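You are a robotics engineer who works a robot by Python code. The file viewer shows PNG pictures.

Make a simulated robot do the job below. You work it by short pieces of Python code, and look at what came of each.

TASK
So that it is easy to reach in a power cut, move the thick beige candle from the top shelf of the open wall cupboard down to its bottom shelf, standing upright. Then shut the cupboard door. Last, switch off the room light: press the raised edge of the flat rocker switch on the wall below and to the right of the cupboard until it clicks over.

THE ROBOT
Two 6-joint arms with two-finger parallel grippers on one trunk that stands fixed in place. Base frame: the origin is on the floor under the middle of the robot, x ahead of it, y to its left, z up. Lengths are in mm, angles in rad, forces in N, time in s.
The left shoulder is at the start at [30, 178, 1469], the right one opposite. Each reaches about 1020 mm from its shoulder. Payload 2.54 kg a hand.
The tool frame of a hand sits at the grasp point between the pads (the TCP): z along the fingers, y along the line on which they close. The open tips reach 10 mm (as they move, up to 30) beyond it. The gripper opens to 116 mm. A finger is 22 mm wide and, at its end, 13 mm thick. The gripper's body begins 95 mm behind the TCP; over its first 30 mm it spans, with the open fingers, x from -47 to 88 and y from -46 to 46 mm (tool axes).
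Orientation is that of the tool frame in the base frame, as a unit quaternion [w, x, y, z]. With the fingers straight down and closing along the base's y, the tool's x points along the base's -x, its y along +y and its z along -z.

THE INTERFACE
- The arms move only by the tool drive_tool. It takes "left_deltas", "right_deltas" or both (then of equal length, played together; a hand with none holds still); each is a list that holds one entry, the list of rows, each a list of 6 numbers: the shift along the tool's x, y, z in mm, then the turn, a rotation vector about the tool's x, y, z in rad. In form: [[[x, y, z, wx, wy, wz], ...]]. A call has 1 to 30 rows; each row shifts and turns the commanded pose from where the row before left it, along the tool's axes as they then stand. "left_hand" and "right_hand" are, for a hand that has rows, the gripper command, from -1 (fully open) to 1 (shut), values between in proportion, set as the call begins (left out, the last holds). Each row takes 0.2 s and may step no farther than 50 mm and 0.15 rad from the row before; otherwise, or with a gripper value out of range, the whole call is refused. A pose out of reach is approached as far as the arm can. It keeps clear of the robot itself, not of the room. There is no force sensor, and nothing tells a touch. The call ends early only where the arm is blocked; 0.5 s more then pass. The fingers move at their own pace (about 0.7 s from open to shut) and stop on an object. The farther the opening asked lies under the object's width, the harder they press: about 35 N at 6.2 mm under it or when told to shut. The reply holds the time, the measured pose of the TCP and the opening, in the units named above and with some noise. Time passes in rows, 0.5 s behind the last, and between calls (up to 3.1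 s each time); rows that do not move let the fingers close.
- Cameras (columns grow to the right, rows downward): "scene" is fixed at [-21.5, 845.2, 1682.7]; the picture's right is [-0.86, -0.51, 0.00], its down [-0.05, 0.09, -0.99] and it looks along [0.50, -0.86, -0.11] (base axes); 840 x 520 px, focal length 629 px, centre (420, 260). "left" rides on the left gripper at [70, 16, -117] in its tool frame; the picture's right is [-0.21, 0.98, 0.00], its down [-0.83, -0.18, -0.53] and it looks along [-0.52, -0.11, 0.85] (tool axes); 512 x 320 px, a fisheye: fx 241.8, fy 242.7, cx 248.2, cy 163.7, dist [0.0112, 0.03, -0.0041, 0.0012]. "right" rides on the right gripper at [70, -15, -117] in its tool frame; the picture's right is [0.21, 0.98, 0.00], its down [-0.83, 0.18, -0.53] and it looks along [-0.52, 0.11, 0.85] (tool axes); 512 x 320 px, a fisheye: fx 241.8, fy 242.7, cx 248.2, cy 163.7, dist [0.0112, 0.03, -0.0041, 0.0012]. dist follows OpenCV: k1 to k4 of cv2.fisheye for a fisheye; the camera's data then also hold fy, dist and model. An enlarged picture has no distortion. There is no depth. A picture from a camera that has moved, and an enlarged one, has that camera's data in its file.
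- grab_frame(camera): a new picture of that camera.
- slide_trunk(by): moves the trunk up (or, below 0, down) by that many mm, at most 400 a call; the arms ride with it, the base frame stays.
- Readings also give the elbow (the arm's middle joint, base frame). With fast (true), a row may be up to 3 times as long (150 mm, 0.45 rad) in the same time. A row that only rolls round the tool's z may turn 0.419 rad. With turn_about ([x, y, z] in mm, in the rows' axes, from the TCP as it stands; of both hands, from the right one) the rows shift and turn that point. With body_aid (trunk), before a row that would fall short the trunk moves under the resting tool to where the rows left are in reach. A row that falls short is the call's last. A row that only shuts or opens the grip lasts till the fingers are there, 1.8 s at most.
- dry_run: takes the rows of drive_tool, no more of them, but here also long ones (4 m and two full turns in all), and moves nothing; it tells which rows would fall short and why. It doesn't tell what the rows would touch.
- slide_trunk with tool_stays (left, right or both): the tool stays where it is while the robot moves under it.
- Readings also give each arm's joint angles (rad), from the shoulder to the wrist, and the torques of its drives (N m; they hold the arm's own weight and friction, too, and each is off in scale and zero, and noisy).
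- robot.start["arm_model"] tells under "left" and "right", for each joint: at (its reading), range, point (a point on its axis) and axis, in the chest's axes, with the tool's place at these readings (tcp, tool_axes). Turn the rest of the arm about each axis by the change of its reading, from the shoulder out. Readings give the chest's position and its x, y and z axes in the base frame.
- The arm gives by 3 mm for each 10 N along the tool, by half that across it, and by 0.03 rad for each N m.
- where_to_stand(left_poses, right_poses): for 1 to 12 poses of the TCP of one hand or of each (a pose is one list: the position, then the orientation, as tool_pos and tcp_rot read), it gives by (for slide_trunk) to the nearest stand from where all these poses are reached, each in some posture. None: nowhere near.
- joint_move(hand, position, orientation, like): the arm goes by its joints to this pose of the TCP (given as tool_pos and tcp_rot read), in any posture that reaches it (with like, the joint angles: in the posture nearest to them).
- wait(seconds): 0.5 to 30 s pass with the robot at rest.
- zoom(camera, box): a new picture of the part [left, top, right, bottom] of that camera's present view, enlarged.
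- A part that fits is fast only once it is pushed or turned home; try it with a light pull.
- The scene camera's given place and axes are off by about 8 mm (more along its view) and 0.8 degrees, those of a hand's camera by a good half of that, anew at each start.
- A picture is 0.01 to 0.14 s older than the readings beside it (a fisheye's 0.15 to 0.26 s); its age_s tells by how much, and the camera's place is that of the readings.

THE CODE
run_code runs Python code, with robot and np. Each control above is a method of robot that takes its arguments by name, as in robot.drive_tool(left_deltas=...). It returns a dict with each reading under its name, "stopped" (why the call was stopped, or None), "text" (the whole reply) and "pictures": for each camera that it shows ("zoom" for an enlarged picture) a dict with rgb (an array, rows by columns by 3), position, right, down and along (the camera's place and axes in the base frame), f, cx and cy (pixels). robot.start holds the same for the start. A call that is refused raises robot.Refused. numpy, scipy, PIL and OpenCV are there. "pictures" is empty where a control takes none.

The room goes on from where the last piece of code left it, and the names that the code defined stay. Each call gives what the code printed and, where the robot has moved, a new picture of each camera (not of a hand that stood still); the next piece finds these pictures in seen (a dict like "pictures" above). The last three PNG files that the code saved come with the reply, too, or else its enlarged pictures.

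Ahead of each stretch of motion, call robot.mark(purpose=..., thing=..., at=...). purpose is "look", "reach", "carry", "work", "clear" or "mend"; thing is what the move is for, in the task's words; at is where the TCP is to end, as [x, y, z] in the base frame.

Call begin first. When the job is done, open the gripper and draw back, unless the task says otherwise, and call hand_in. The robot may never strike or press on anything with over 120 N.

Request:
begin()

```text
The code runs in /workdir/runs/start0.
t: 0.0
left_tool_pos: [352.9, 366.6, 1795.7]
left_tcp_rot: [-0.001, 0.0, 1.0, -0.001]
left_width: 116.1
left_joint angles: [0.531, 0.086, 0.0, 0.827, 0.0, 1.571, -0.531]
left_joint torques: [0.1, -10.97, 0.14, -9.09, -0.09, -0.07, 0.1]
left_elbow: [57.8, 195.3, 1823.0]
right_tool_pos: [299.6, -209.0, 1827.8]
right_tcp_rot: [-0.001, 0.0, 1.0, 0.0]
right_width: 115.7
right_joint angles: [0.115, -0.105, 0.0, 0.677, 0.0, 1.571, -0.115]
right_joint torques: [-0.62, -5.89, -0.82, -8.81, 0.0, -0.04, -0.25]
right_elbow: [-7.7, -176.2, 1822.7]
trunk travel left (down, up): [-517.0, 23.0]
chest position: [1.6, 0.1, 1467.9]
chest axes: [[1.0, 0.0, -0.0015], [0.0, 1.0, -0.0004], [0.0015, 0.0004, 1.0]]
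at 0 s; pictures: scene, right, left
```

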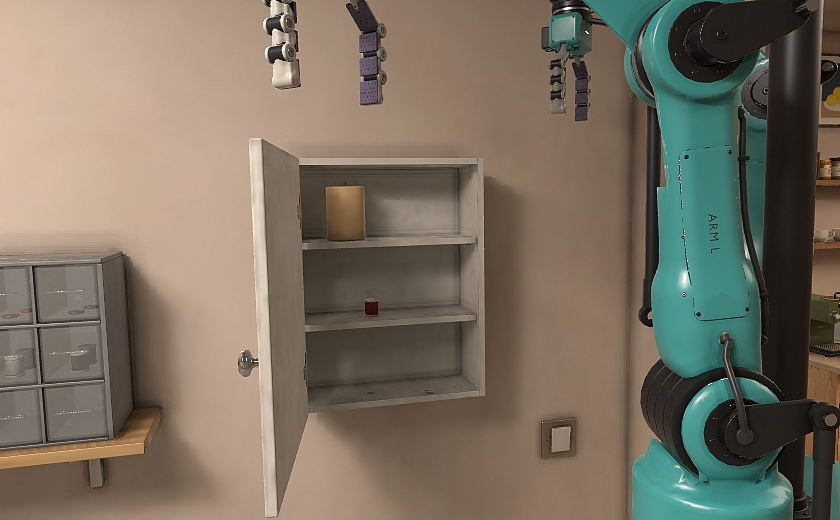

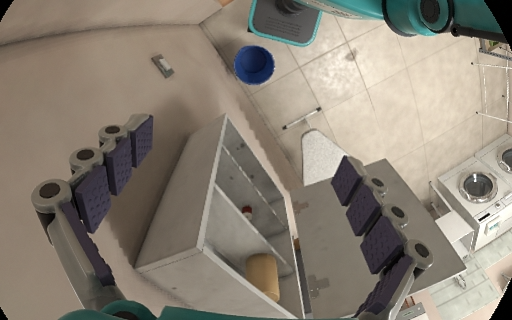

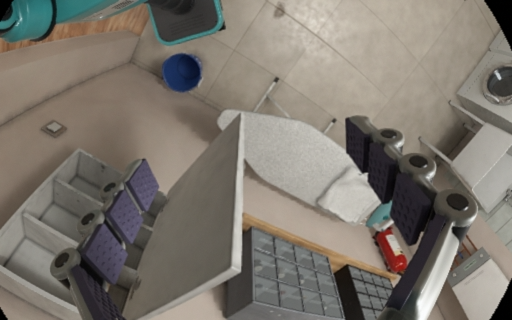

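```python
import json
print({k:(v if k!='pictures' else None) for k,v in robot.start.items()})
for k,p in robot.start['pictures'].items():
    print(k,{a:(b if a!='rgb' else b.shape) for a,b in p.items()})
z=robot.zoom(camera='scene',box=[230,120,510,440])
print(z['text'])
print({a:(b if a!='rgb' else b.shape) for a,b in z['pictures']['zoom'].items()})
z2=robot.zoom(camera='scene',box=[520,400,600,480])
z3=robot.zoom(camera='scene',box=[290,150,410,270])
```

```text
{'stopped': None, 'text': 't: 0.0\nleft_tool_pos: [352.9, 366.6, 1795.7]\nleft_tcp_rot: [-0.001, 0.0, 1.0, -0.001]\nleft_width: 116.1\nleft_joint angles: [0.531, 0.086, 0.0, 0.827, 0.0, 1.571, -0.531]\nleft_joint torques: [0.1, -10.97, 0.14, -9.09, -0.09, -0.07, 0.1]\nleft_elbow: [57.8, 195.3, 1823.0]\nright_tool_pos: [299.6, -209.0, 1827.8]\nright_tcp_rot: [-0.001, 0.0, 1.0, 0.0]\nright_width: 115.7\nright_joint angles: [0.115, -0.105, 0.0, 0.677, 0.0, 1.571, -0.115]\nright_joint torques: [-0.62, -5.89, -0.82, -8.81, 0.0, -0.04, -0.25]\nright_elbow: [-7.7, -176.2, 1822.7]\ntrunk travel left (down, up): [-517.0, 23.0]\nchest position: [1.6, 0.1, 1467.9]\nchest axes: [[1.0, 0.0, -0.0015], [0.0, 1.0, -0.0004], [0.0015, 0.0004, 1.0]]', 't': 0.0, 'left_tool_pos': [352.9, 366.6, 1795.7], 'left_tcp_rot': [-0.001, 0.0, 1.0, -0.001], 'left_width': 116.1, 'left_joint angles': [0.531, 0.086, 0.0, 0.827, 0.0, 1.571, -0.531], 'left_joint torques': [0.1, -10.97, 0.14, -9.09, -0.09, -0.07, 0.1], 'left_elbow': [57.8, 195.3, 1823.0], 'right_tool_pos': [299.6, -209.0, 1827.8], 'right_tcp_rot': [-0.001, 0.0, 1.0, 0.0], 'right_width': 115.7, 'right_joint angles': [0.115, -0.105, 0.0, 0.677, 0.0, 1.571, -0.115], 'right_joint torques': [-0.62, -5.89, -0.82, -8.81, 0.0, -0.04, -0.25], 'right_elbow': [-7.7, -176.2, 1822.7], 'trunk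 travel left (down, up)': [-517.0, 23.0], 'chest position': [1.6, 0.1, 1467.9], 'chest axes': [[1.0, 0.0, -0.0015], [0.0, 1.0, -0.0004], [0.0015, 0.0004, 1.0]], 'pictures': None, 'arm_model': {'left': {'at': [0.53058, 0.08587, 0.0, 0.82781, 0.00017, 1.57027, -0.53058], 'range': [[-2.25147, 2.25147], [-0.90757, 1.46608], [0.0, 0.0], [0.48869, 2.9147], [-2.86234, 2.86234], [-2.00713, 2.00713], [-3.00197, 3.00197]], 'point': [[28.0, 177.6, -162.3], [27.7, 177.6, 1.4], [35.4, 182.1, 107.1], [53.4, 192.8, 353.8], [260.4, 314.4, 574.9], [346.6, 365.0, 575.1], [346.8, 365.0, 510.1]], 'axis': [[-0.0015, -0.0004, 1.0], [0.0, 0.0, 0.0], [0.0, 0.0, 0.0], [0.0, 0.0, 0.0], [-0.8625, -0.5061, -0.0015], [-0.5061, 0.8625, -0.0006], [-0.0021, -0.0005, 1.0]], 'slides': [False, False, False, False, False, False, False], 'tcp': [347.1, 365.1, 330.1], 'tool_axes': [[-1.0, 0.0, -0.0021], [0.0, 1.0, 0.0005], [0.0021, 0.0005, -1.0]]}, 'right': {'at': [0.11502, -0.1042, 0.0, 0.67789, 0.0, 1.57027, -0.11502], 'range': [[-2.25147, 2.25147], [-0.90757, 1.46608], [0.0, 0.0], [0.48869, 2.9147], [-2.86234, 2.86234], [-2.00713, 2.00713], [-3.00197, 3.00197]], 'point': [[28.0, -178.6, -162.5], [27.7, -178.7, 1.3], [16.6, -177.5, 106.8], [-9.4, -174.6, 352.9], [193.6, -198.2, 607.4], [293.0, -209.7, 607.6], [293.1, -209.6, 542.6]], 'axis': [[0.0015, 0.0004, -1.0], [0.0, 0.0, 0.0], [0.0, 0.0, 0.0], [0.0, 0.0, 0.0], [0.9934, -0.1147, 0.0015], [0.1147, 0.9934, 0.0006], [0.0021, 0.0003, -1.0]], 'slides': [False, False, False, False, False, False, False], 'tcp': [293.5, -209.6, 362.6], 'tool_axes': [[-1.0, 0.0, -0.0021], [0.0, 1.0, 0.0003], [0.0021, 0.0003, -1.0]]}}}
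scene {'position': array([ -21.5,  845.2, 1682.7]), 'right': array([-0.8624, -0.5062,  0.    ]), 'down': array([-0.0542,  0.0924, -0.9942]), 'along': array([ 0.5033, -0.8574, -0.1071]), 'f': 628.6, 'cx': 420.0, 'cy': 260.0, 'age_s': 0.053, 'rgb': (520, 840, 3)}
right {'position': array([ 228.7, -224.6, 1945.6]), 'right': array([-2.151e-01,  9.766e-01,  6.000e-04]), 'down': array([0.8274, 0.1819, 0.5314]), 'along': array([ 0.5188,  0.1149, -0.8471]), 'f': 241.8, 'cx': 248.2, 'cy': 163.7, 'fy': 242.7, 'dist': array([ 0.0112,  0.03  , -0.0041,  0.0012]), 'model': 'fisheye', 'age_s': 0.193, 'rgb': (320, 512, 3)}
left {'position': array([ 283.4,  382.3, 1912.8]), 'right': array([ 2.134e-01,  9.770e-01, -8.000e-04]), 'down': array([ 0.8264, -0.18  ,  0.5335]), 'along': array([ 0.5211, -0.1145, -0.8457]), 'f': 241.8, 'cx': 248.2, 'cy': 163.7, 'fy': 242.7, 'dist': array([ 0.0112,  0.03  , -0.0041,  0.0012]), 'model': 'fisheye', 'age_s': 0.226, 'rgb': (320, 512, 3)}
1.63 times; it has an f, cx and cy of its own
{'position': array([ -21.5,  845.2, 1682.7]), 'right': array([-0.8624, -0.5062,  0.    ]), 'down': array([-0.0542,  0.0924, -0.9942]), 'along': array([ 0.5033, -0.8574, -0.1071]), 'f': 1021.5, 'cx': 501.2, 'cy': 227.5, 'age_s': 0.053, 'rgb': (520, 840, 3)}
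at 0 s; pictures: 002_zoom.png, 003_zoom.png, 004_zoom.png
```

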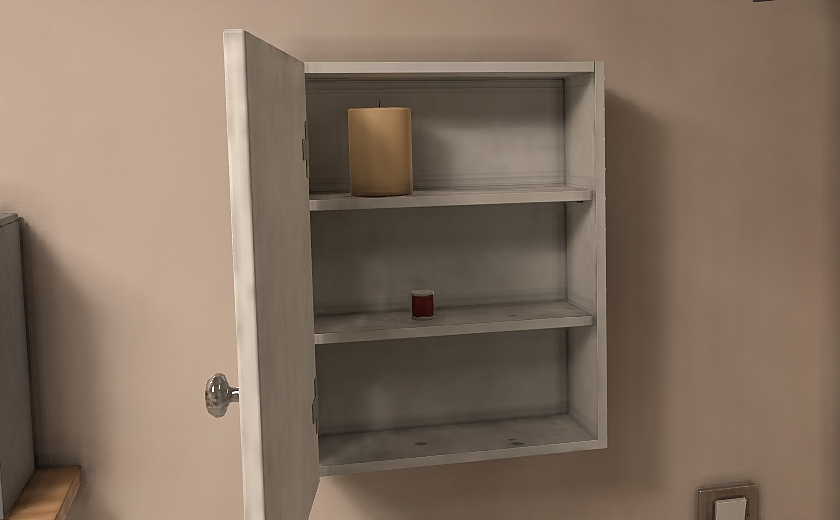

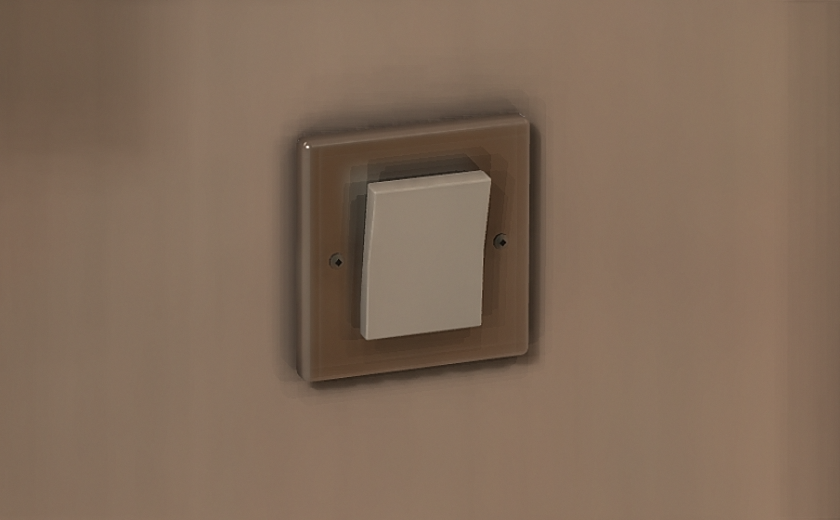

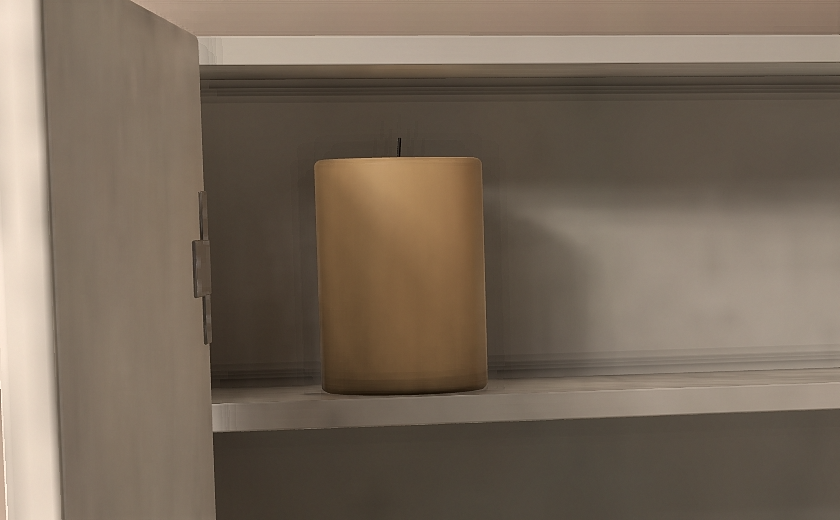

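```python
import cv2
from PIL import Image
from scipy.spatial.transform import Rotation as Rot
from scipy.optimize import least_squares
S0=dict(robot.start['pictures'])
def ray(p,u,v):
    if p.get('model')=='fisheye':
        K=np.array([[p['f'],0,p['cx']],[0,p['fy'],p['cy']],[0,0,1.]])
        x=(u-p['cx'])/p['f'];y=(v-p['cy'])/p['fy'];td=np.hypot(x,y);th=td;k=p['dist']
        for _ in range(30): th=td/(1+k[0]*th**2+k[1]*th**4+k[2]*th**6+k[3]*th**8)
        s=np.sin(th)/max(td,1e-9)
        d=x*s*np.array(p['right'])+y*s*np.array(p['down'])+np.cos(th)*np.array(p['along'])
    else:
        d=(u-p['cx'])/p['f']*np.array(p['right'])+(v-p['cy'])/p.get('fy',p['f'])*np.array(p['down'])+np.array(p['along'])
    return np.array(p['position'],float),d/np.linalg.norm(d)
def proj(p,X):
    d=np.array(X,float)-p['position'];x,y,z=d@p['right'],d@p['down'],d@p['along']
    if p.get('model')=='fisheye':
        r=np.hypot(x,y);th=np.arctan2(r,z);k=p['dist'];td=th*(1+k[0]*th**2+k[1]*th**4+k[2]*th**6+k[3]*th**8)
        return np.array([p['cx']+p['f']*td*x/r,p['cy']+p['fy']*td*y/r])
    return np.array([p['cx']+p['f']*x/z,p['cy']+p.get('fy',p['f'])*y/z])
def tri(*rs):
    A=np.zeros((3,3));b=np.zeros(3)
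    for o,d in rs:
        M=np.eye(3)-np.outer(d,d);A+=M;b+=M@o
    X=np.linalg.solve(A,b)
    return X.round(1),[round(float(np.linalg.norm(np.cross(X-o,d))),1) for o,d in rs]
def up(p,name,k=3,box=None):
    im=Image.fromarray(p['rgb'])
    if box: im=im.crop(box)
    im.resize((im.width*k,im.height*k),Image.BICUBIC).save(name)
up(S0['right'],'r0.png');up(S0['left'],'l0.png');up(S0['scene'],'s0.png',2)
```

```text
at 0 s; pictures: r0.png, l0.png, s0.png
```

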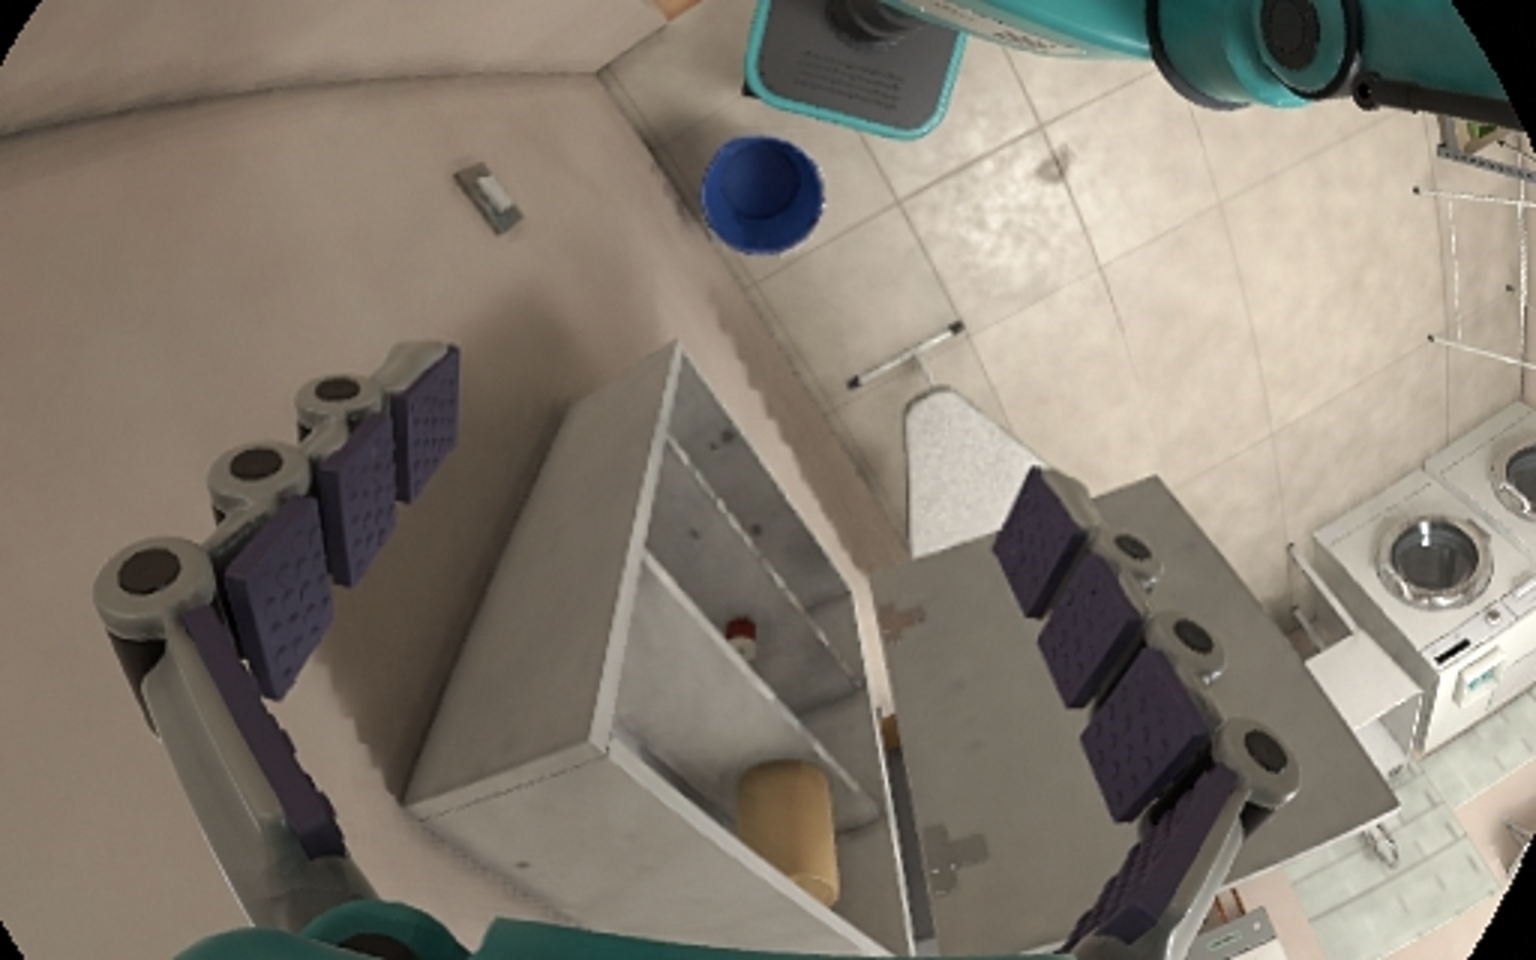

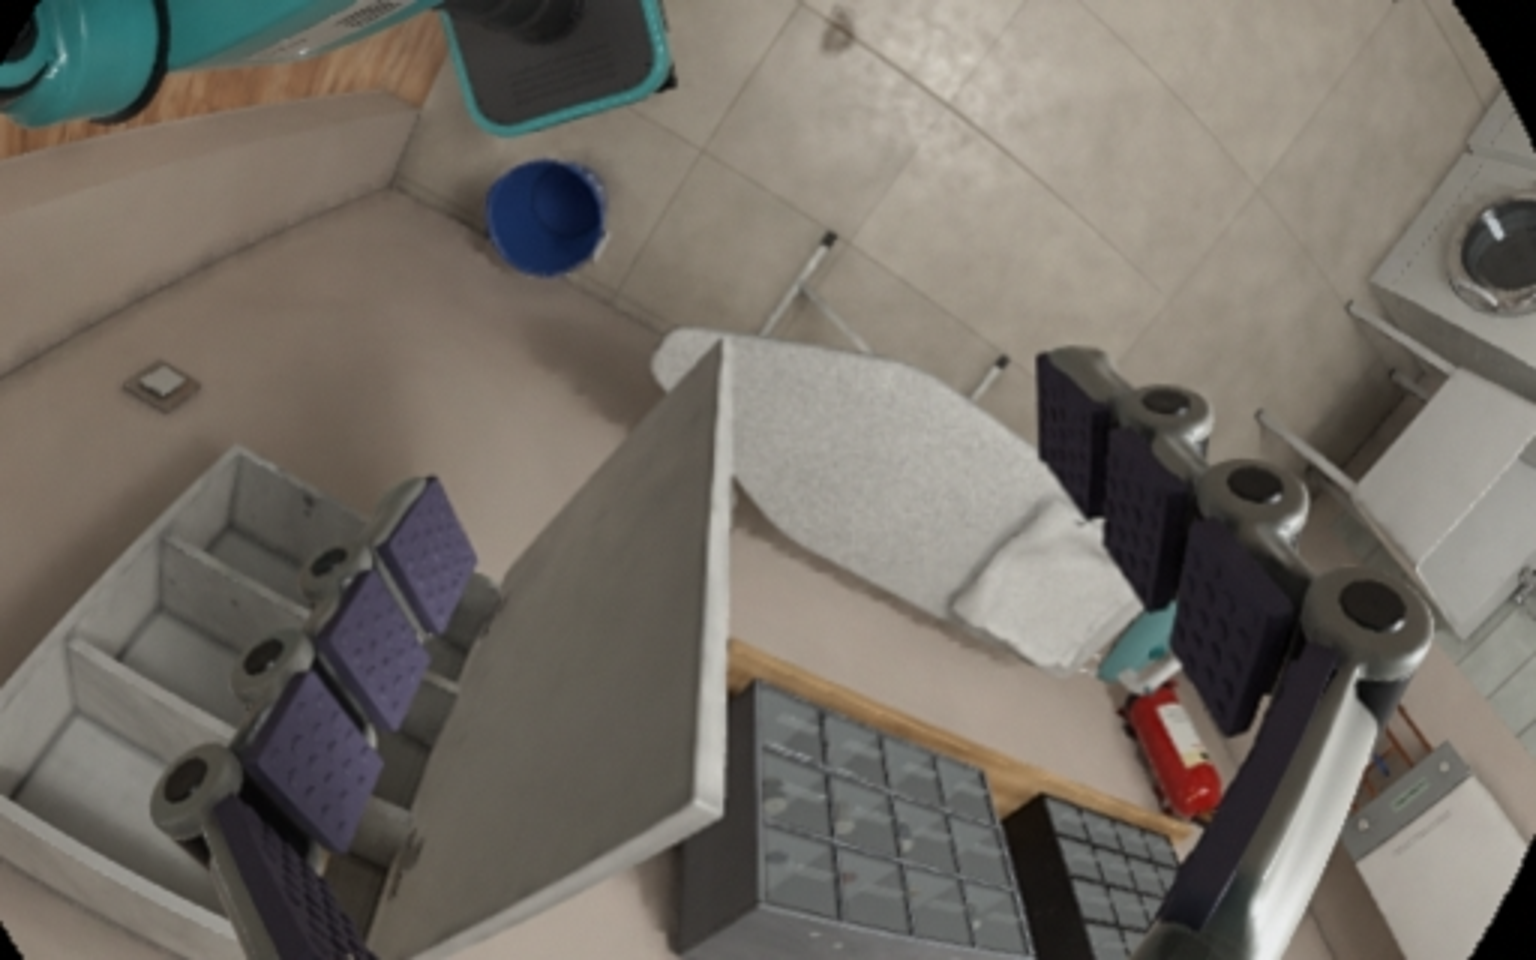

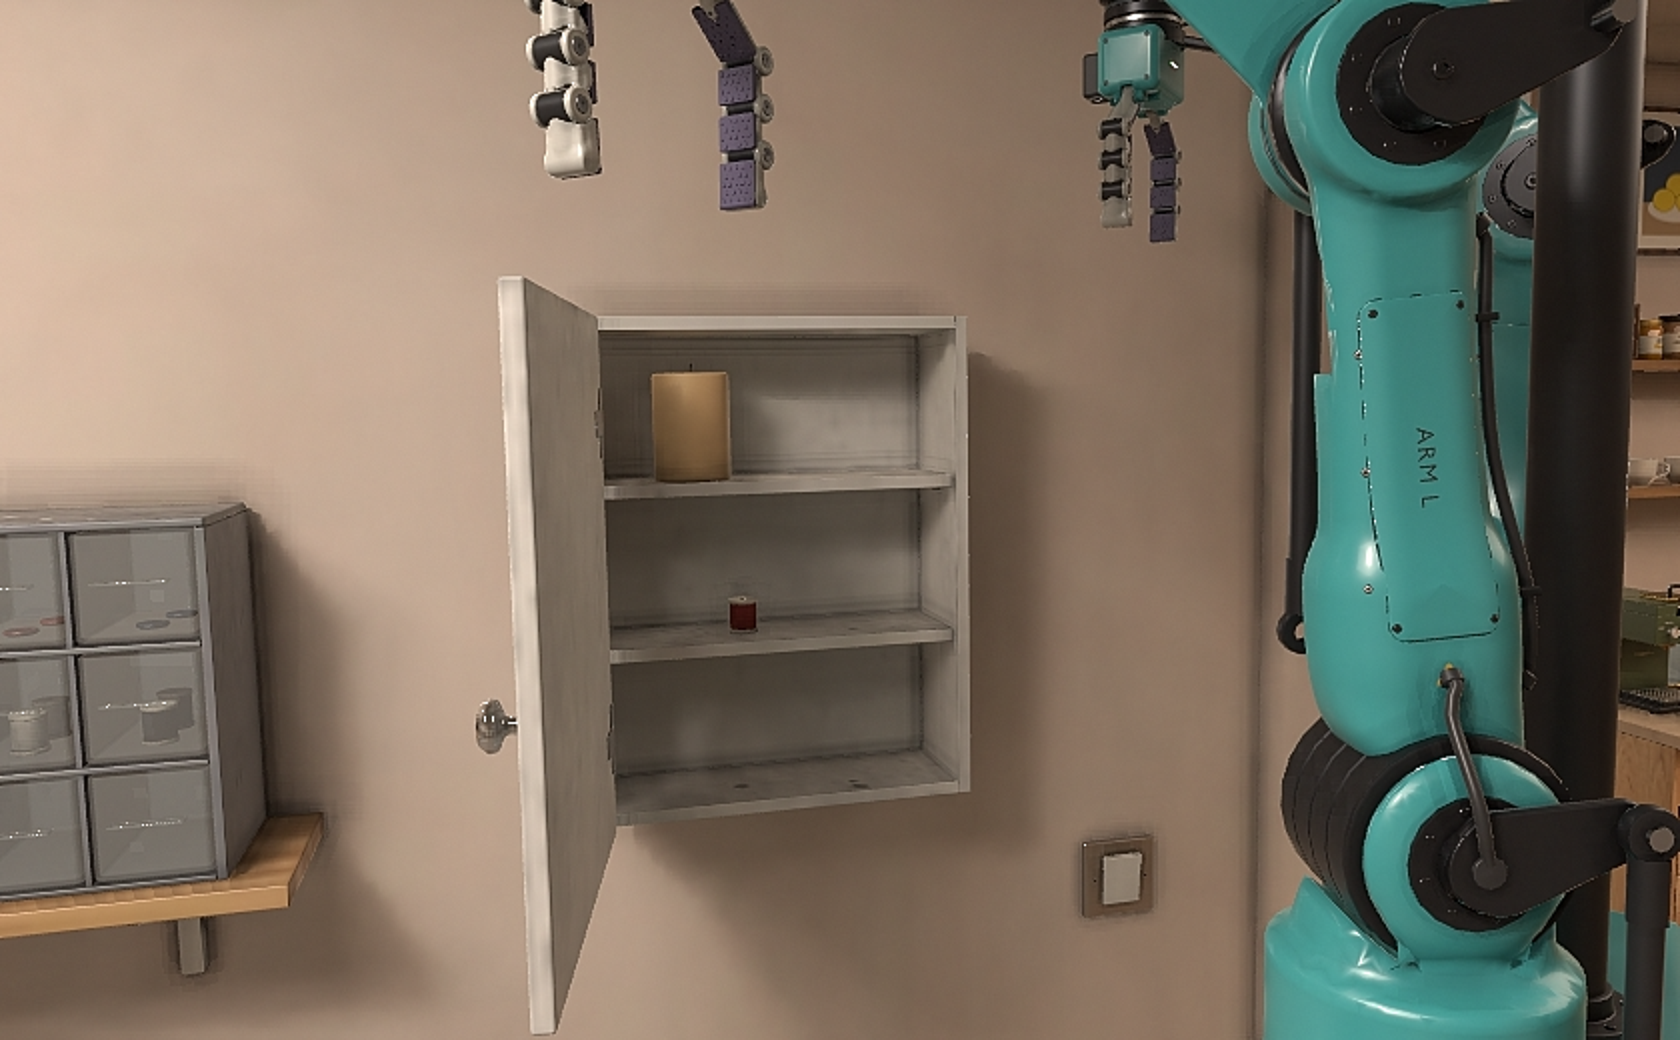

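```python
Z={}
def zoom(name,cam,box):
    p=robot.zoom(camera=cam,box=box)['pictures']['zoom'];Z[name]=p
    Image.fromarray(p['rgb']).save(name+'.png');return p
zoom('ra','right',[120,100,320,320]);zoom('rb','right',[220,130,480,320]);zoom('rc','right',[135,40,195,95])
for k in Z: print(k,{a:(b if a!='rgb' else b.shape) for a,b in Z[k].items()})
```

```text
ra {'position': array([ 228.7, -224.6, 1945.6]), 'right': array([-2.151e-01,  9.766e-01,  6.000e-04]), 'down': array([0.8274, 0.1819, 0.5314]), 'along': array([ 0.5188,  0.1149, -0.8471]), 'f': 457.5, 'cx': 330.2, 'cy': 134.9, 'age_s': 0.193, 'rgb': (512, 512, 3)}
rb {'position': array([ 228.7, -224.6, 1945.6]), 'right': array([-2.151e-01,  9.766e-01,  6.000e-04]), 'down': array([0.8274, 0.1819, 0.5314]), 'along': array([ 0.5188,  0.1149, -0.8471]), 'f': 291.6, 'cx': 39.2, 'cy': 125.7, 'age_s': 0.193, 'rgb': (512, 512, 3)}
rc {'position': array([ 228.7, -224.6, 1945.6]), 'right': array([-2.151e-01,  9.766e-01,  6.000e-04]), 'down': array([0.8274, 0.1819, 0.5314]), 'along': array([ 0.5188,  0.1149, -0.8471]), 'f': 1589.1, 'cx': 876.4, 'cy': 967.7, 'age_s': 0.193, 'rgb': (512, 512, 3)}
at 0 s; pictures: ra.png, rb.png, rc.png
```

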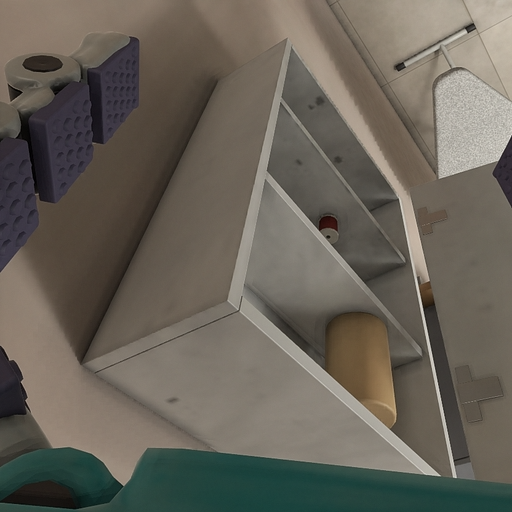

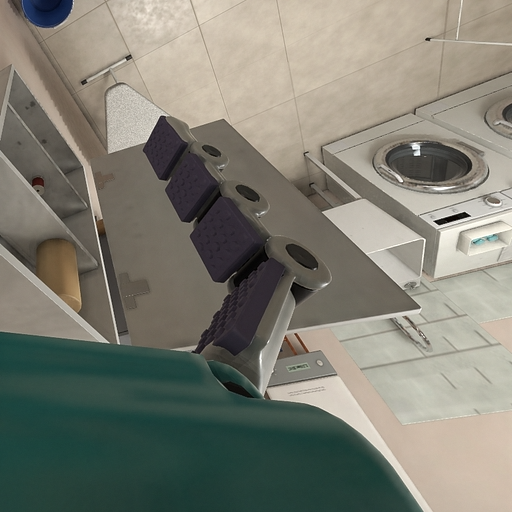

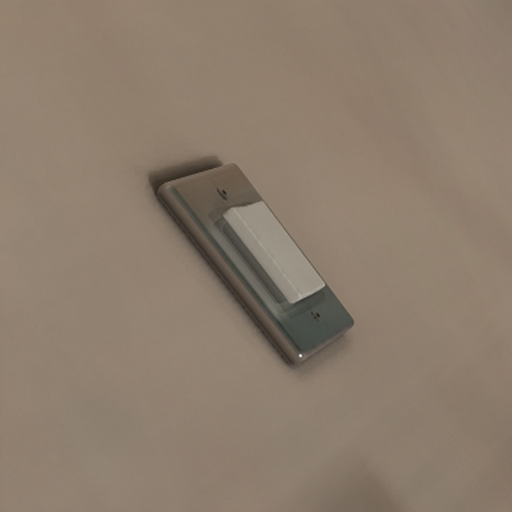

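```python
zoom('la','left',[0,130,170,320]);zoom('lb','left',[110,100,290,320]);zoom('lc','left',[25,105,85,155])
```

```text
at 0 s; pictures: la.png, lb.png, lc.png
```

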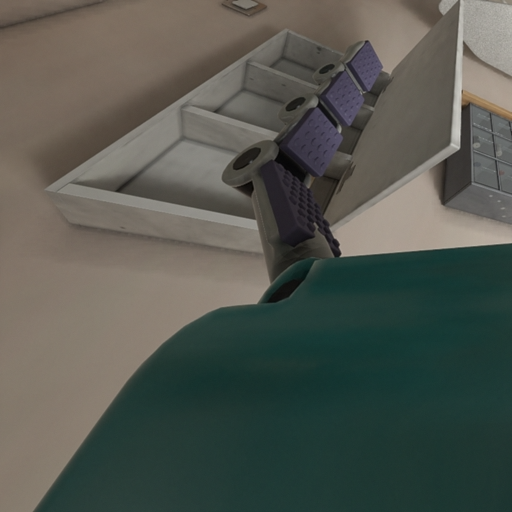

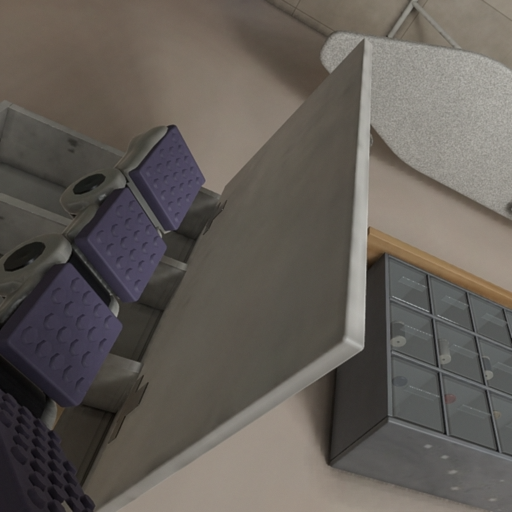

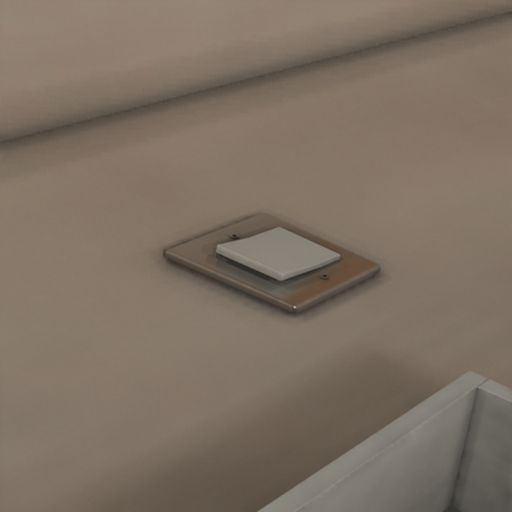

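```python
zoom('sa','scene',[235,125,500,270]);zoom('sb','scene',[225,290,500,440]);zoom('sc','scene',[220,330,340,520])
```

```text
at 0 s; pictures: sa.png, sb.png, sc.png
```

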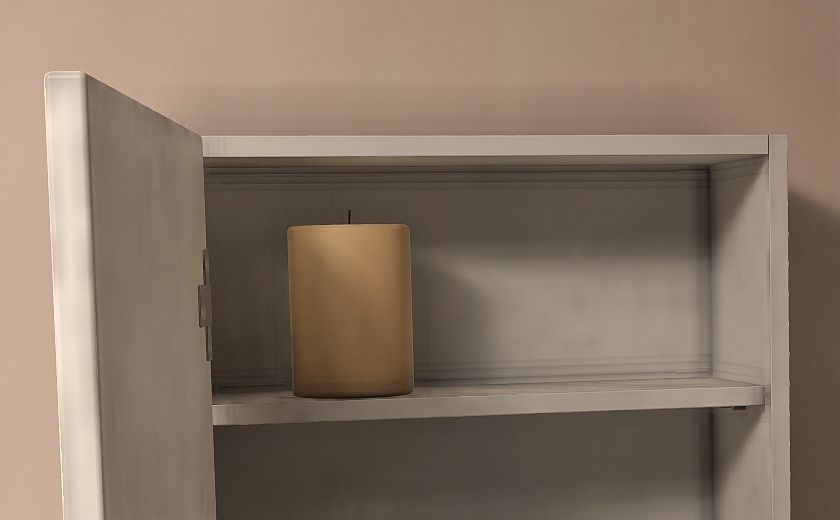

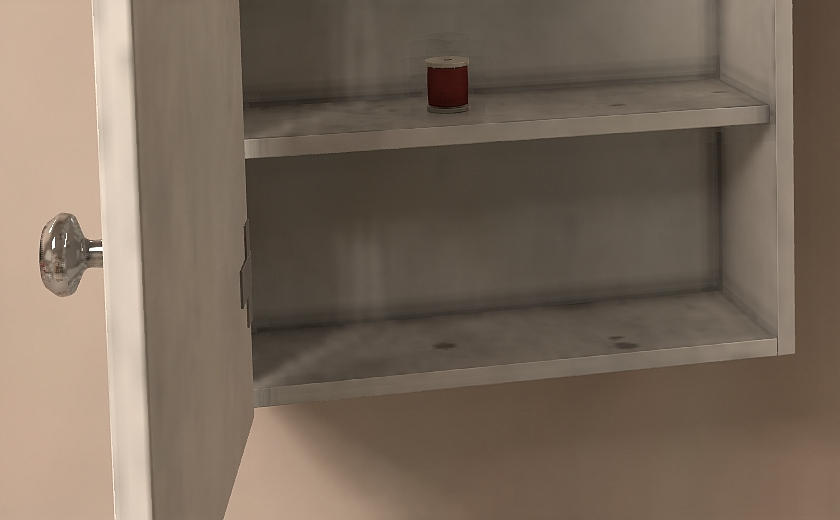

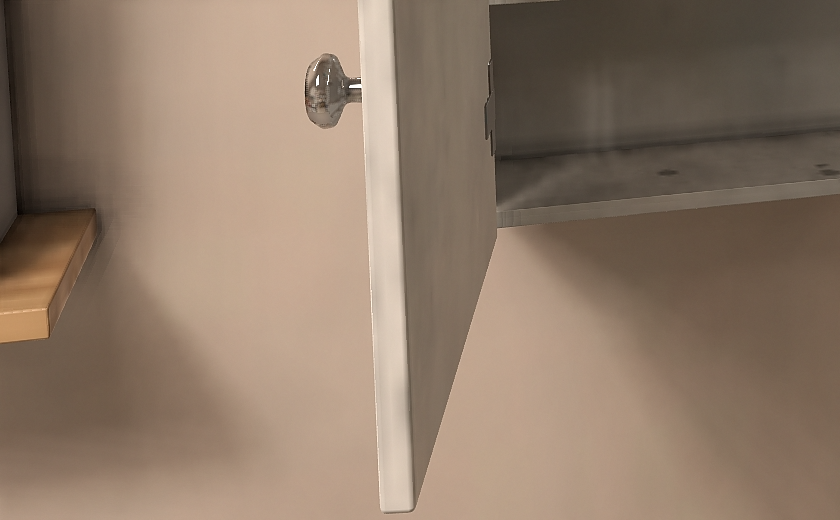

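```python
Z['sw']=z2['pictures']['zoom'];Z['scand']=z3['pictures']['zoom']
F={'TRF':[('sa',787,135),('ra',226,301),('la',45,190)],
'BRF':[('sb',795,353),('ra',288,38),('lc',470,371)],
'doorTin':[('sa',86,72),('lb',345,338),('rb',420,309)],
'doorBin':[('sc',414,511),('lb',364,39),('rb',223,119)],
'screwR':[('sw',501,241),('lc',234,237),('rc',222,193)],
'screwL':[('sw',337,261),('lc',324,277),('rc',316,316)],
'rockTR':[('sw',491,178),('lc',217,248),('rc',230,208)],
'rockTL':[('sw',373,191),('lc',281,275),('rc',298,297)],
'rockBR':[('sw',481,325),('lc',279,228),('rc',263,201)],
'rockBL':[('sw',366,339),('lc',340,255),('rc',325,284)],
'spool':[('sb',447,60),('ra',329,236)],
'stain1':[('sb',626,345),('ra',319,100),('lb',73,142)],
'stain2':[('sb',446,346),('ra',338,160)],
}
for k,v in F.items(): print(k,tri(*[ray(Z[n],u,w) for n,u,w in v]))
```

```text
TRF (array([ 477.7, -239.8, 1757.7]), [11.5, 3.3, 11.8])
BRF (array([ 472.4, -238.5, 1298.2]), [7.9, 4.8, 8.5])
doorTin (array([ 502.7,  313.9, 1754.9]), [11.8, 5.9, 7.1])
doorBin (array([ 496.6,  314.7, 1300. ]), [9.0, 2.9, 6.6])
screwR (array([ 377.2, -503. , 1141.1]), [7.1, 9.7, 4.8])
screwL (array([ 421.3, -459.4, 1140.4]), [7.5, 9.5, 4.8])
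rockTR (array([ 377.9, -490.6, 1167.9]), [7.4, 10.2, 4.9])
rockTL (array([ 408.4, -459.9, 1167.7]), [7.1, 9.5, 4.7])
rockBR (array([ 381.4, -493.6, 1113.7]), [7.6, 10.1, 5.0])
rockBL (array([ 412.2, -463.5, 1112.9]), [7.5, 9.5, 4.8])
spool (array([ 665.1, -130.9, 1483.1]), [6.6, 6.6])
stain1 (array([ 559.2, -173.5, 1307. ]), [7.9, 4.4, 7.9])
stain2 (array([ 659.6, -116.7, 1303.5]), [7.9, 7.9])
at 0 s; pictures: none, as the robot has not moved
```

```python
def zz(cam,pts,name,half=14):
    tiles=[]
    for i,(u,v) in enumerate(pts):
        W,H=(840,520) if cam=='scene' else (512,320)
        b=[max(0,u-half),max(0,v-half),min(W,u+half),min(H,v+half)]
        p=robot.zoom(camera=cam,box=b)['pictures']['zoom'];Z[f'{name}{i}']=p
        im=p['rgb'].copy();tiles.append(im)
    n=len(tiles);c=3 if cam!='scene' else 2;r=(n+c-1)//c;h,w=tiles[0].shape[:2]
    M=np.zeros((r*h,c*w,3),np.uint8)
    for i,t in enumerate(tiles): M[i//c*h:(i//c+1)*h,i%c*w:(i%c+1)*w]=t
    Image.fromarray(M).save(name+'.png')
zz('right',[(205,248),(225,125),(275,190),(285,275),(140,262),(220,185)],'R',28)
zz('scene',[(330,70),(568,85)],'G',50)
```

```text
at 0 s; pictures: R.png, G.png
```

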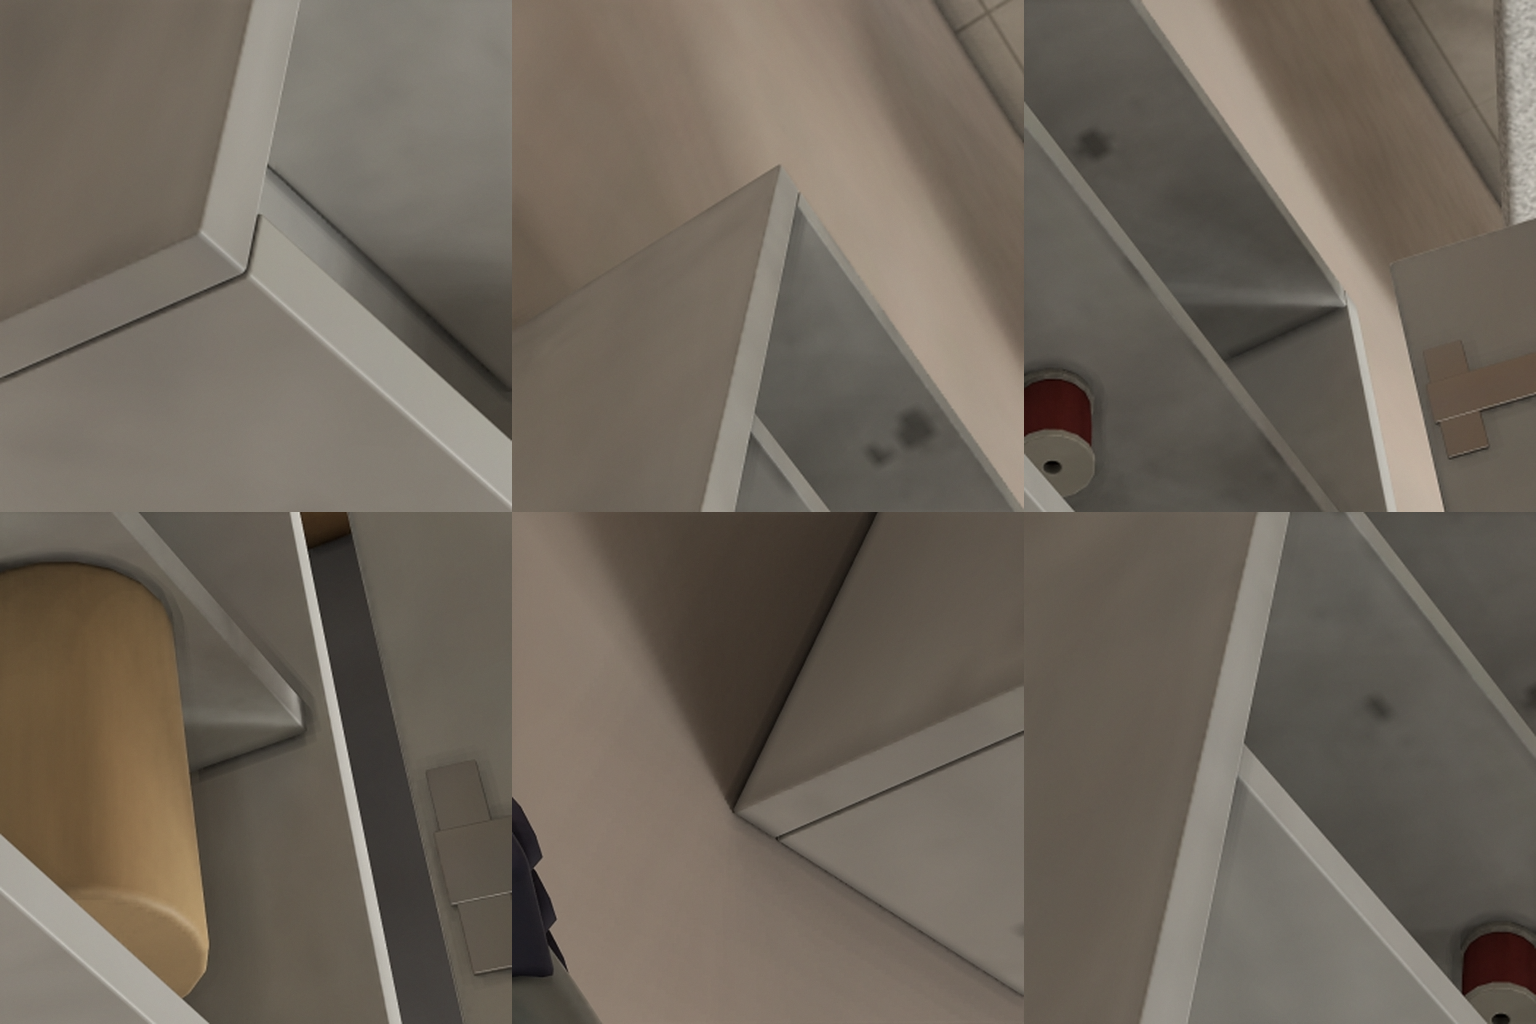

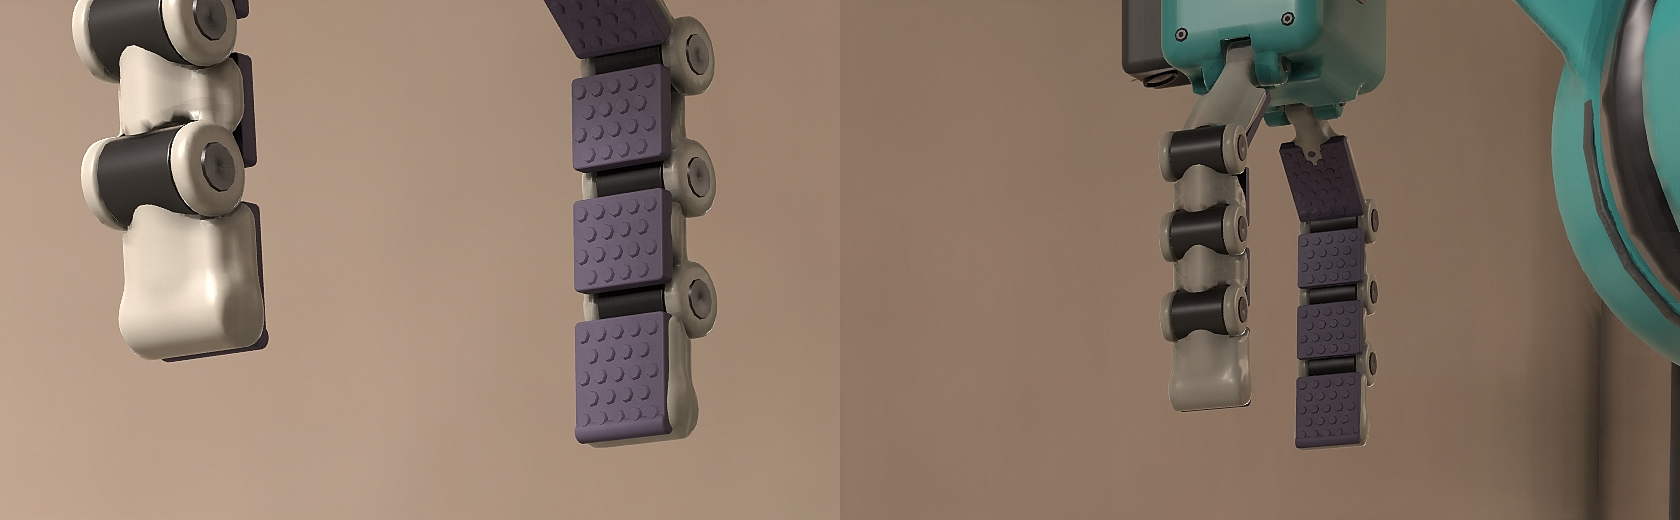

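```python
def camname(n):
    p=Z[n]['position']
    return 'scene' if abs(p[1]-845.2)<.1 else ('right' if abs(p[1]+224.6)<.1 else 'left')
def corr(p,c):
    R=Rot.from_rotvec(c[3:]).as_matrix();q=dict(p)
    q['position']=np.array(p['position'])+c[:3]
    for a in('right','down','along'): q[a]=R@np.array(p[a])
    return q
names=dict(x=475,y=-239,z=1298,yaw=0.78,W=400,H=458,D=130,t=14,s1=150,s2=300,rec=8,bk=6,
 dx=500,dy=314,dz0=1300,dz1=1755,hx=740,hy=50,su=-260,sn=-120,sz=1140,sw=31,
 spu=200,spn=-60,spz=1483,s1u=100,s1n=-30,s2u=200,s2n=-30,tipz=10)
keys=list(names)
def model(m):
    u=np.array([np.cos(m['yaw']),np.sin(m['yaw']),0]);n=np.array([-u[1],u[0],0]);O=np.array([m['x'],m['y'],m['z']])
    return lambda a,b,c:O+a*u+b*n+np.array([0,0,c])
def obs(m):
    P=model(m);t=m['t'];H=m['H'];W=m['W'];D=m['D'];tz=m['tipz']
    return [
(P(0,0,H),[('sa',787,135),('R0',201,233),('la',45,190)]),
(P(t,0,H),[('sa',769,135),('R0',246,272)]),
(P(t,0,H-t),[('sa',769,154),('R0',259,214)]),
(P(0,0,0),[('sb',795,353),('R1',268,165),('lc',470,371)]),
(P(t,0,0),[('sb',778,355),('lc',488,379)]),
(P(t,0,t),[('sb',778,339),('lc',477,388)]),
(P(0,-D,H),[('R4',221,299)]),(P(t,-D,H),[('R4',265,326)]),
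(P(W-t,0,t),[('R2',323,305)]),
(P(W-t,-m['rec'],m['s2']),[('R3',303,216)]),
(P(t,-m['rec'],m['s2']),[('sa',765,387),('la',181,107)]),
(P(t,-m['rec'],m['s1']),[('sb',769,106),('la',246,62)]),
(P(t,-D+m['bk'],t),[('sb',721,291)]),
(P(t,-D+m['bk'],m['s1']),[('sb',720,78)]),
(P(t,-D+m['bk'],H-t),[('sa',709,166)]),
([m['dx'],m['dy'],m['dz1']],[('sa',86,72),('lb',345,338),('rb',420,309)]),
([m['dx'],m['dy'],m['dz0']],[('sc',414,511),('lb',364,39),('rb',223,119)]),
([m['hx'],m['hy'],m['dz0']],[('R2',367,263),('sb',254,409)]),
([m['hx'],m['hy'],m['dz1']],[('sa',202,137)]),
(P(m['su']-m['sw'],m['sn'],m['sz']-m['z']),F['screwR']),(P(m['su']+m['sw'],m['sn'],m['sz']-m['z']),F['screwL']),
(P(m['spu'],m['spn'],m['spz']-m['z']),[('sb',447,60),('R2',28,466)]),
(P(m['s1u'],m['s1n'],t),[('sb',626,345),('R1',403,428),('lb',73,142)]),
(P(m['s2u'],m['s2n'],t),[('sb',446,346),('R2',69,145)]),
([352.9,366.6-58,1795.7-tz],[('G0',624,440)]),([352.9,366.6+58,1795.7-tz],[('G0',216,355)]),
([299.6,-209-58,1827.8-tz],[('G1',488,446)]),([299.6,-209+58,1827.8-tz],[('G1',373,408)]),
]
def res(x,verbose=False):
    m=dict(zip(keys,x));C=dict(zip(['scene','right','left'],x[len(keys):].reshape(3,6)));r=[]
    for X,ob in obs(m):
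        for n,u,v in ob:
            p=corr(Z[n],C[camname(n)]);e=(proj(p,X)-[u,v])/p['f']*np.linalg.norm(np.array(X)-p['position'])
            r+=list(e/1.2)
            if verbose: print(n,u,v,e.round(1))
    for k,(a,b) in dict(scene=(7,.012),right=(4,.007),left=(4,.007)).items(): r+=list(C[k][:3]/a)+list(C[k][3:]/b)
    r+=[(m['tipz']-10)/3,(m['bk']-6)/3]
    return np.array(r)
sol=least_squares(res,np.r_[[names[k] for k in keys],np.zeros(18)],x_scale='jac',loss='soft_l1')
M=dict(zip(keys,sol.x));C0=dict(zip(['scene','right','left'],sol.x[len(keys):].reshape(3,6)))
res(sol.x,True)
sd=np.sqrt(np.diag(np.linalg.inv(sol.jac.T@sol.jac)))
print({k:(round(M[k],3),round(s,3)) for k,s in zip(keys,sd)});print({k:v.round(4) for k,v in C0.items()})
```

```text
sa 787 135 [-0.1 -0.2]
R0 201 233 [-0.3  0.2]
la 45 190 [-0.2 -1.4]
sa 769 135 [-0.1 -0.2]
R0 246 272 [-0.1  0.5]
sa 769 154 [-0.  -0.1]
R0 259 214 [-0.3 -0. ]
sb 795 353 [-0.1  0.3]
R1 268 165 [0.2 0. ]
lc 470 371 [ 0.1 -0.1]
sb 778 355 [0.1 0.1]
lc 488 379 [ 0.4 -0. ]
sb 778 339 [-0.  -0.7]
lc 477 388 [-0.2 -0.7]
R4 221 299 [0.6 0.1]
R4 265 326 [-0.1 -0.2]
R2 323 305 [-1.1  0.4]
R3 303 216 [ 0.6 -0.3]
sa 765 387 [1.2 0.9]
la 181 107 [0.3 2.5]
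sb 769 106 [1.8 0. ]
la 246 62 [0.2 0.3]
sb 721 291 [ 0.2 -1.7]
sb 720 78 [-0.9 -0. ]
sa 709 166 [-0.1 -1.3]
sa 86 72 [-0.4  0.6]
lb 345 338 [-0.   0.4]
rb 420 309 [ 0.  -0.4]
sc 414 511 [ 0.2 -0.9]
lb 364 39 [-0.2  0. ]
rb 223 119 [0.5 0.1]
R2 367 263 [-0.4  0.3]
sb 254 409 [0.2 4.5]
sa 202 137 [-0.1 -1. ]
sw 501 241 [-0.3  0.2]
lc 234 237 [-0.2 -0.2]
rc 222 193 [0.2 0. ]
sw 337 261 [-0.2  0.2]
lc 324 277 [-0.1  0.3]
rc 316 316 [-0.1 -0.2]
sb 447 60 [0.1 0.1]
R2 28 466 [0.  0.2]
sb 626 345 [0.3 0.7]
R1 403 428 [0.1 0.3]
lb 73 142 [-0.1  0.2]
sb 446 346 [-0.5  0.1]
R2 69 145 [-0.2 -0.6]
G0 624 440 [-1.3 -0.8]
G0 216 355 [ 0.5 -0. ]
G1 488 446 [-0.9  0.2]
G1 373 408 [1.3 1. ]
{'x': (np.float64(473.329), np.float64(2.384)), 'y': (np.float64(-233.179), np.float64(4.151)), 'z': (np.float64(1304.485), np.float64(4.436)), 'yaw': (np.float64(0.78), np.float64(0.006)), 'W': (np.float64(356.72), np.float64(2.793)), 'H': (np.float64(457.096), np.float64(2.872)), 'D': (np.float64(128.346), np.float64(1.626)), 't': (np.float64(11.23), np.float64(0.443)), 's1': (np.float64(159.12), np.float64(1.318)), 's2': (np.float64(306.793), np.float64(2.082)), 'rec': (np.float64(7.491), np.float64(1.266)), 'bk': (np.float64(11.483), np.float64(3.169)), 'dx': (np.float64(497.813), np.float64(2.61)), 'dy': (np.float64(315.098), np.float64(3.217)), 'dz0': (np.float64(1307.681), np.float64(4.551)), 'dz1': (np.float64(1760.67), np.float64(2.911)), 'hx': (np.float64(698.582), np.float64(3.463)), 'hy': (np.float64(24.75), np.float64(3.894)), 'su': (np.float64(-219.628), np.float64(1.726)), 'sn': (np.float64(-120.844), np.float64(1.782)), 'sz': (np.float64(1146.822), np.float64(5.381)), 'sw': (np.float64(30.813), np.float64(0.405)), 'spu': (np.float64(208.594), np.float64(1.688)), 'spn': (np.float64(-59.805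), np.float64(1.613)), 'spz': (np.float64(1496.214), np.float64(3.772)), 's1u': (np.float64(107.396), np.float64(1.012)), 's1n': (np.float64(-12.694), np.float64(1.098)), 's2u': (np.float64(216.798), np.float64(1.73)), 's2n': (np.float64(-47.05), np.float64(1.542)), 'tipz': (np.float64(8.063), np.float64(2.815))}
{'scene': array([-6.9359e+00,  7.5212e+00,  7.9412e+00,  2.7000e-03, -1.9800e-02,
        2.2000e-03]), 'right': array([ 1.4327,  1.4928, -1.1771, -0.0023, -0.0017,  0.0057]), 'left': array([ 3.3185e+00, -2.6995e+00, -7.0468e+00,  5.1000e-03, -6.0000e-04,
       -4.4000e-03])}
at 0 s; pictures: none, as the robot has not moved
```

```python
P=model(M);U=np.array([np.cos(M['yaw']),np.sin(M['yaw']),0]);N=np.array([-U[1],U[0],0]);O=np.array([M['x'],M['y'],0]);EZ=np.array([0,0,1.])
def W_(u,n,z): return O+u*U+n*N+z*EZ
def cup(X): X=np.array(X,float)-O; return np.array([X@U,X@N,X[2]]).round(1)
def cr(n,u,v): return ray(corr(Z[n],C0[camname(n)]),u,v)
# candle: tangent rays
sil=[('scand',314,170),('scand',321,380),('scand',483,170),('scand',487,380),('ra',326,345),('ra',394,400),('R3',176,120),('R3',207,420)]
def f(x):
    r=[]
    for s in sil:
        o,d=cr(*s);d2=d[:2]/np.linalg.norm(d[:2]);r.append(abs(np.cross(d2,x[:2]-o[:2]))-x[2])
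    return r
s=least_squares(f,[690,-80,35]);print(s.x,np.round(s.fun,1),cup([*s.x[:2],0]));cand=s.x
for nm,q in dict(top=('scand',400,157),wick=('scand',400,138)).items():
    o,d=cr(*q);t=(cand[:2]-o[:2])@d[:2]/(d[:2]@d[:2]);print(nm,o+t*d)
o,d=cr('scand',400,394);t=((cand[:2]-o[:2])@d[:2]/(d[:2]@d[:2]))-cand[2];print('bottom',o+t*d)
for k in ['rockTR','rockTL','rockBR','rockBL','screwR','screwL']:
    X,e=tri(*[cr(*a) for a in F[k]]);print(k,X,cup(X),e)
print('door',cup([M['dx'],M['dy'],M['dz1']]),cup([M['hx'],M['hy'],M['dz0']]))
X,e=tri(cr('sa',45,74),cr('lb',364,348));print('door outer top',X,cup(X),e)
dd=np.array([M['dx']-M['hx'],M['dy']-M['hy'],0]);dd/=np.linalg.norm(dd)
for q in [('sb',40,255),('sb',62,213),('sb',62,297),('sb',102,253)]:
    o,d=cr(*q)
    for back in (25,40):
        p0=np.array([M['dx'],M['dy'],0])-back*dd;t=(p0-o)@dd/(d@dd);print(q,back,cup(o+t*d))
print(cup([30,178,1469]),cup([30,-178,1469]))
```

```text
[688.70338312 -88.92615181  35.5216653 ] [ 0.2  0.2  0.6 -0.1 -0.5 -1.   0.8 -0.3] [254.6 -49.    0. ]
top [ 688.00915121  -89.45405684 1713.52151442]
wick [ 687.81546634  -89.60105008 1721.60359862]
bottom [ 668.91539315  -59.43991095 1614.15924964]
rockTR [ 380.7 -483.  1173.7] [-241.6 -112.4 1173.7] [0.7, 0.9, 0.3]
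rockTL [ 411.  -452.1 1174.1] [-198.3 -111.8 1174.1] [0.4, 0.5, 0.2]
rockBR [ 384.7 -486.  1119.6] [-240.8 -117.4 1119.6] [0.5, 0.5, 0.2]
rockBL [ 415.2 -455.9 1119.5] [-198.  -117.4 1119.5] [0.2, 0.3, 0.1]
screwR [ 380.3 -495.3 1147. ] [-250.5 -120.9 1147. ] [0.2, 0.2, 0.0]
screwL [ 424.  -451.7 1147.1] [-188.8 -120.6 1147.1] [0.1, 0.1, 0.2]
door [ 403.1  372.5 1760.7] [ 341.5   24.9 1307.7]
door outer top [ 509.1  323.1 1760.5] [ 416.7  370.2 1760.5] [0.4, 0.4]
('sb', 40, 255) 25 [ 442.4  340.1 1492.7]
('sb', 40, 255) 40 [ 443.1  324.8 1488.8]
('sb', 62, 213) 25 [ 433.2  341.8 1509.5]
('sb', 62, 213) 40 [ 433.7  326.4 1505.9]
('sb', 62, 297) 25 [ 434.7  341.5 1475.1]
('sb', 62, 297) 40 [ 435.2  326.2 1470.9]
('sb', 102, 253) 25 [ 418.4  344.4 1492.6]
('sb', 102, 253) 40 [ 418.6  329.1 1488.7]
[ -25.9  604.1 1469. ] [-276.3  351.1 1469. ]
at 0 s; pictures: none, as the robot has not moved
```

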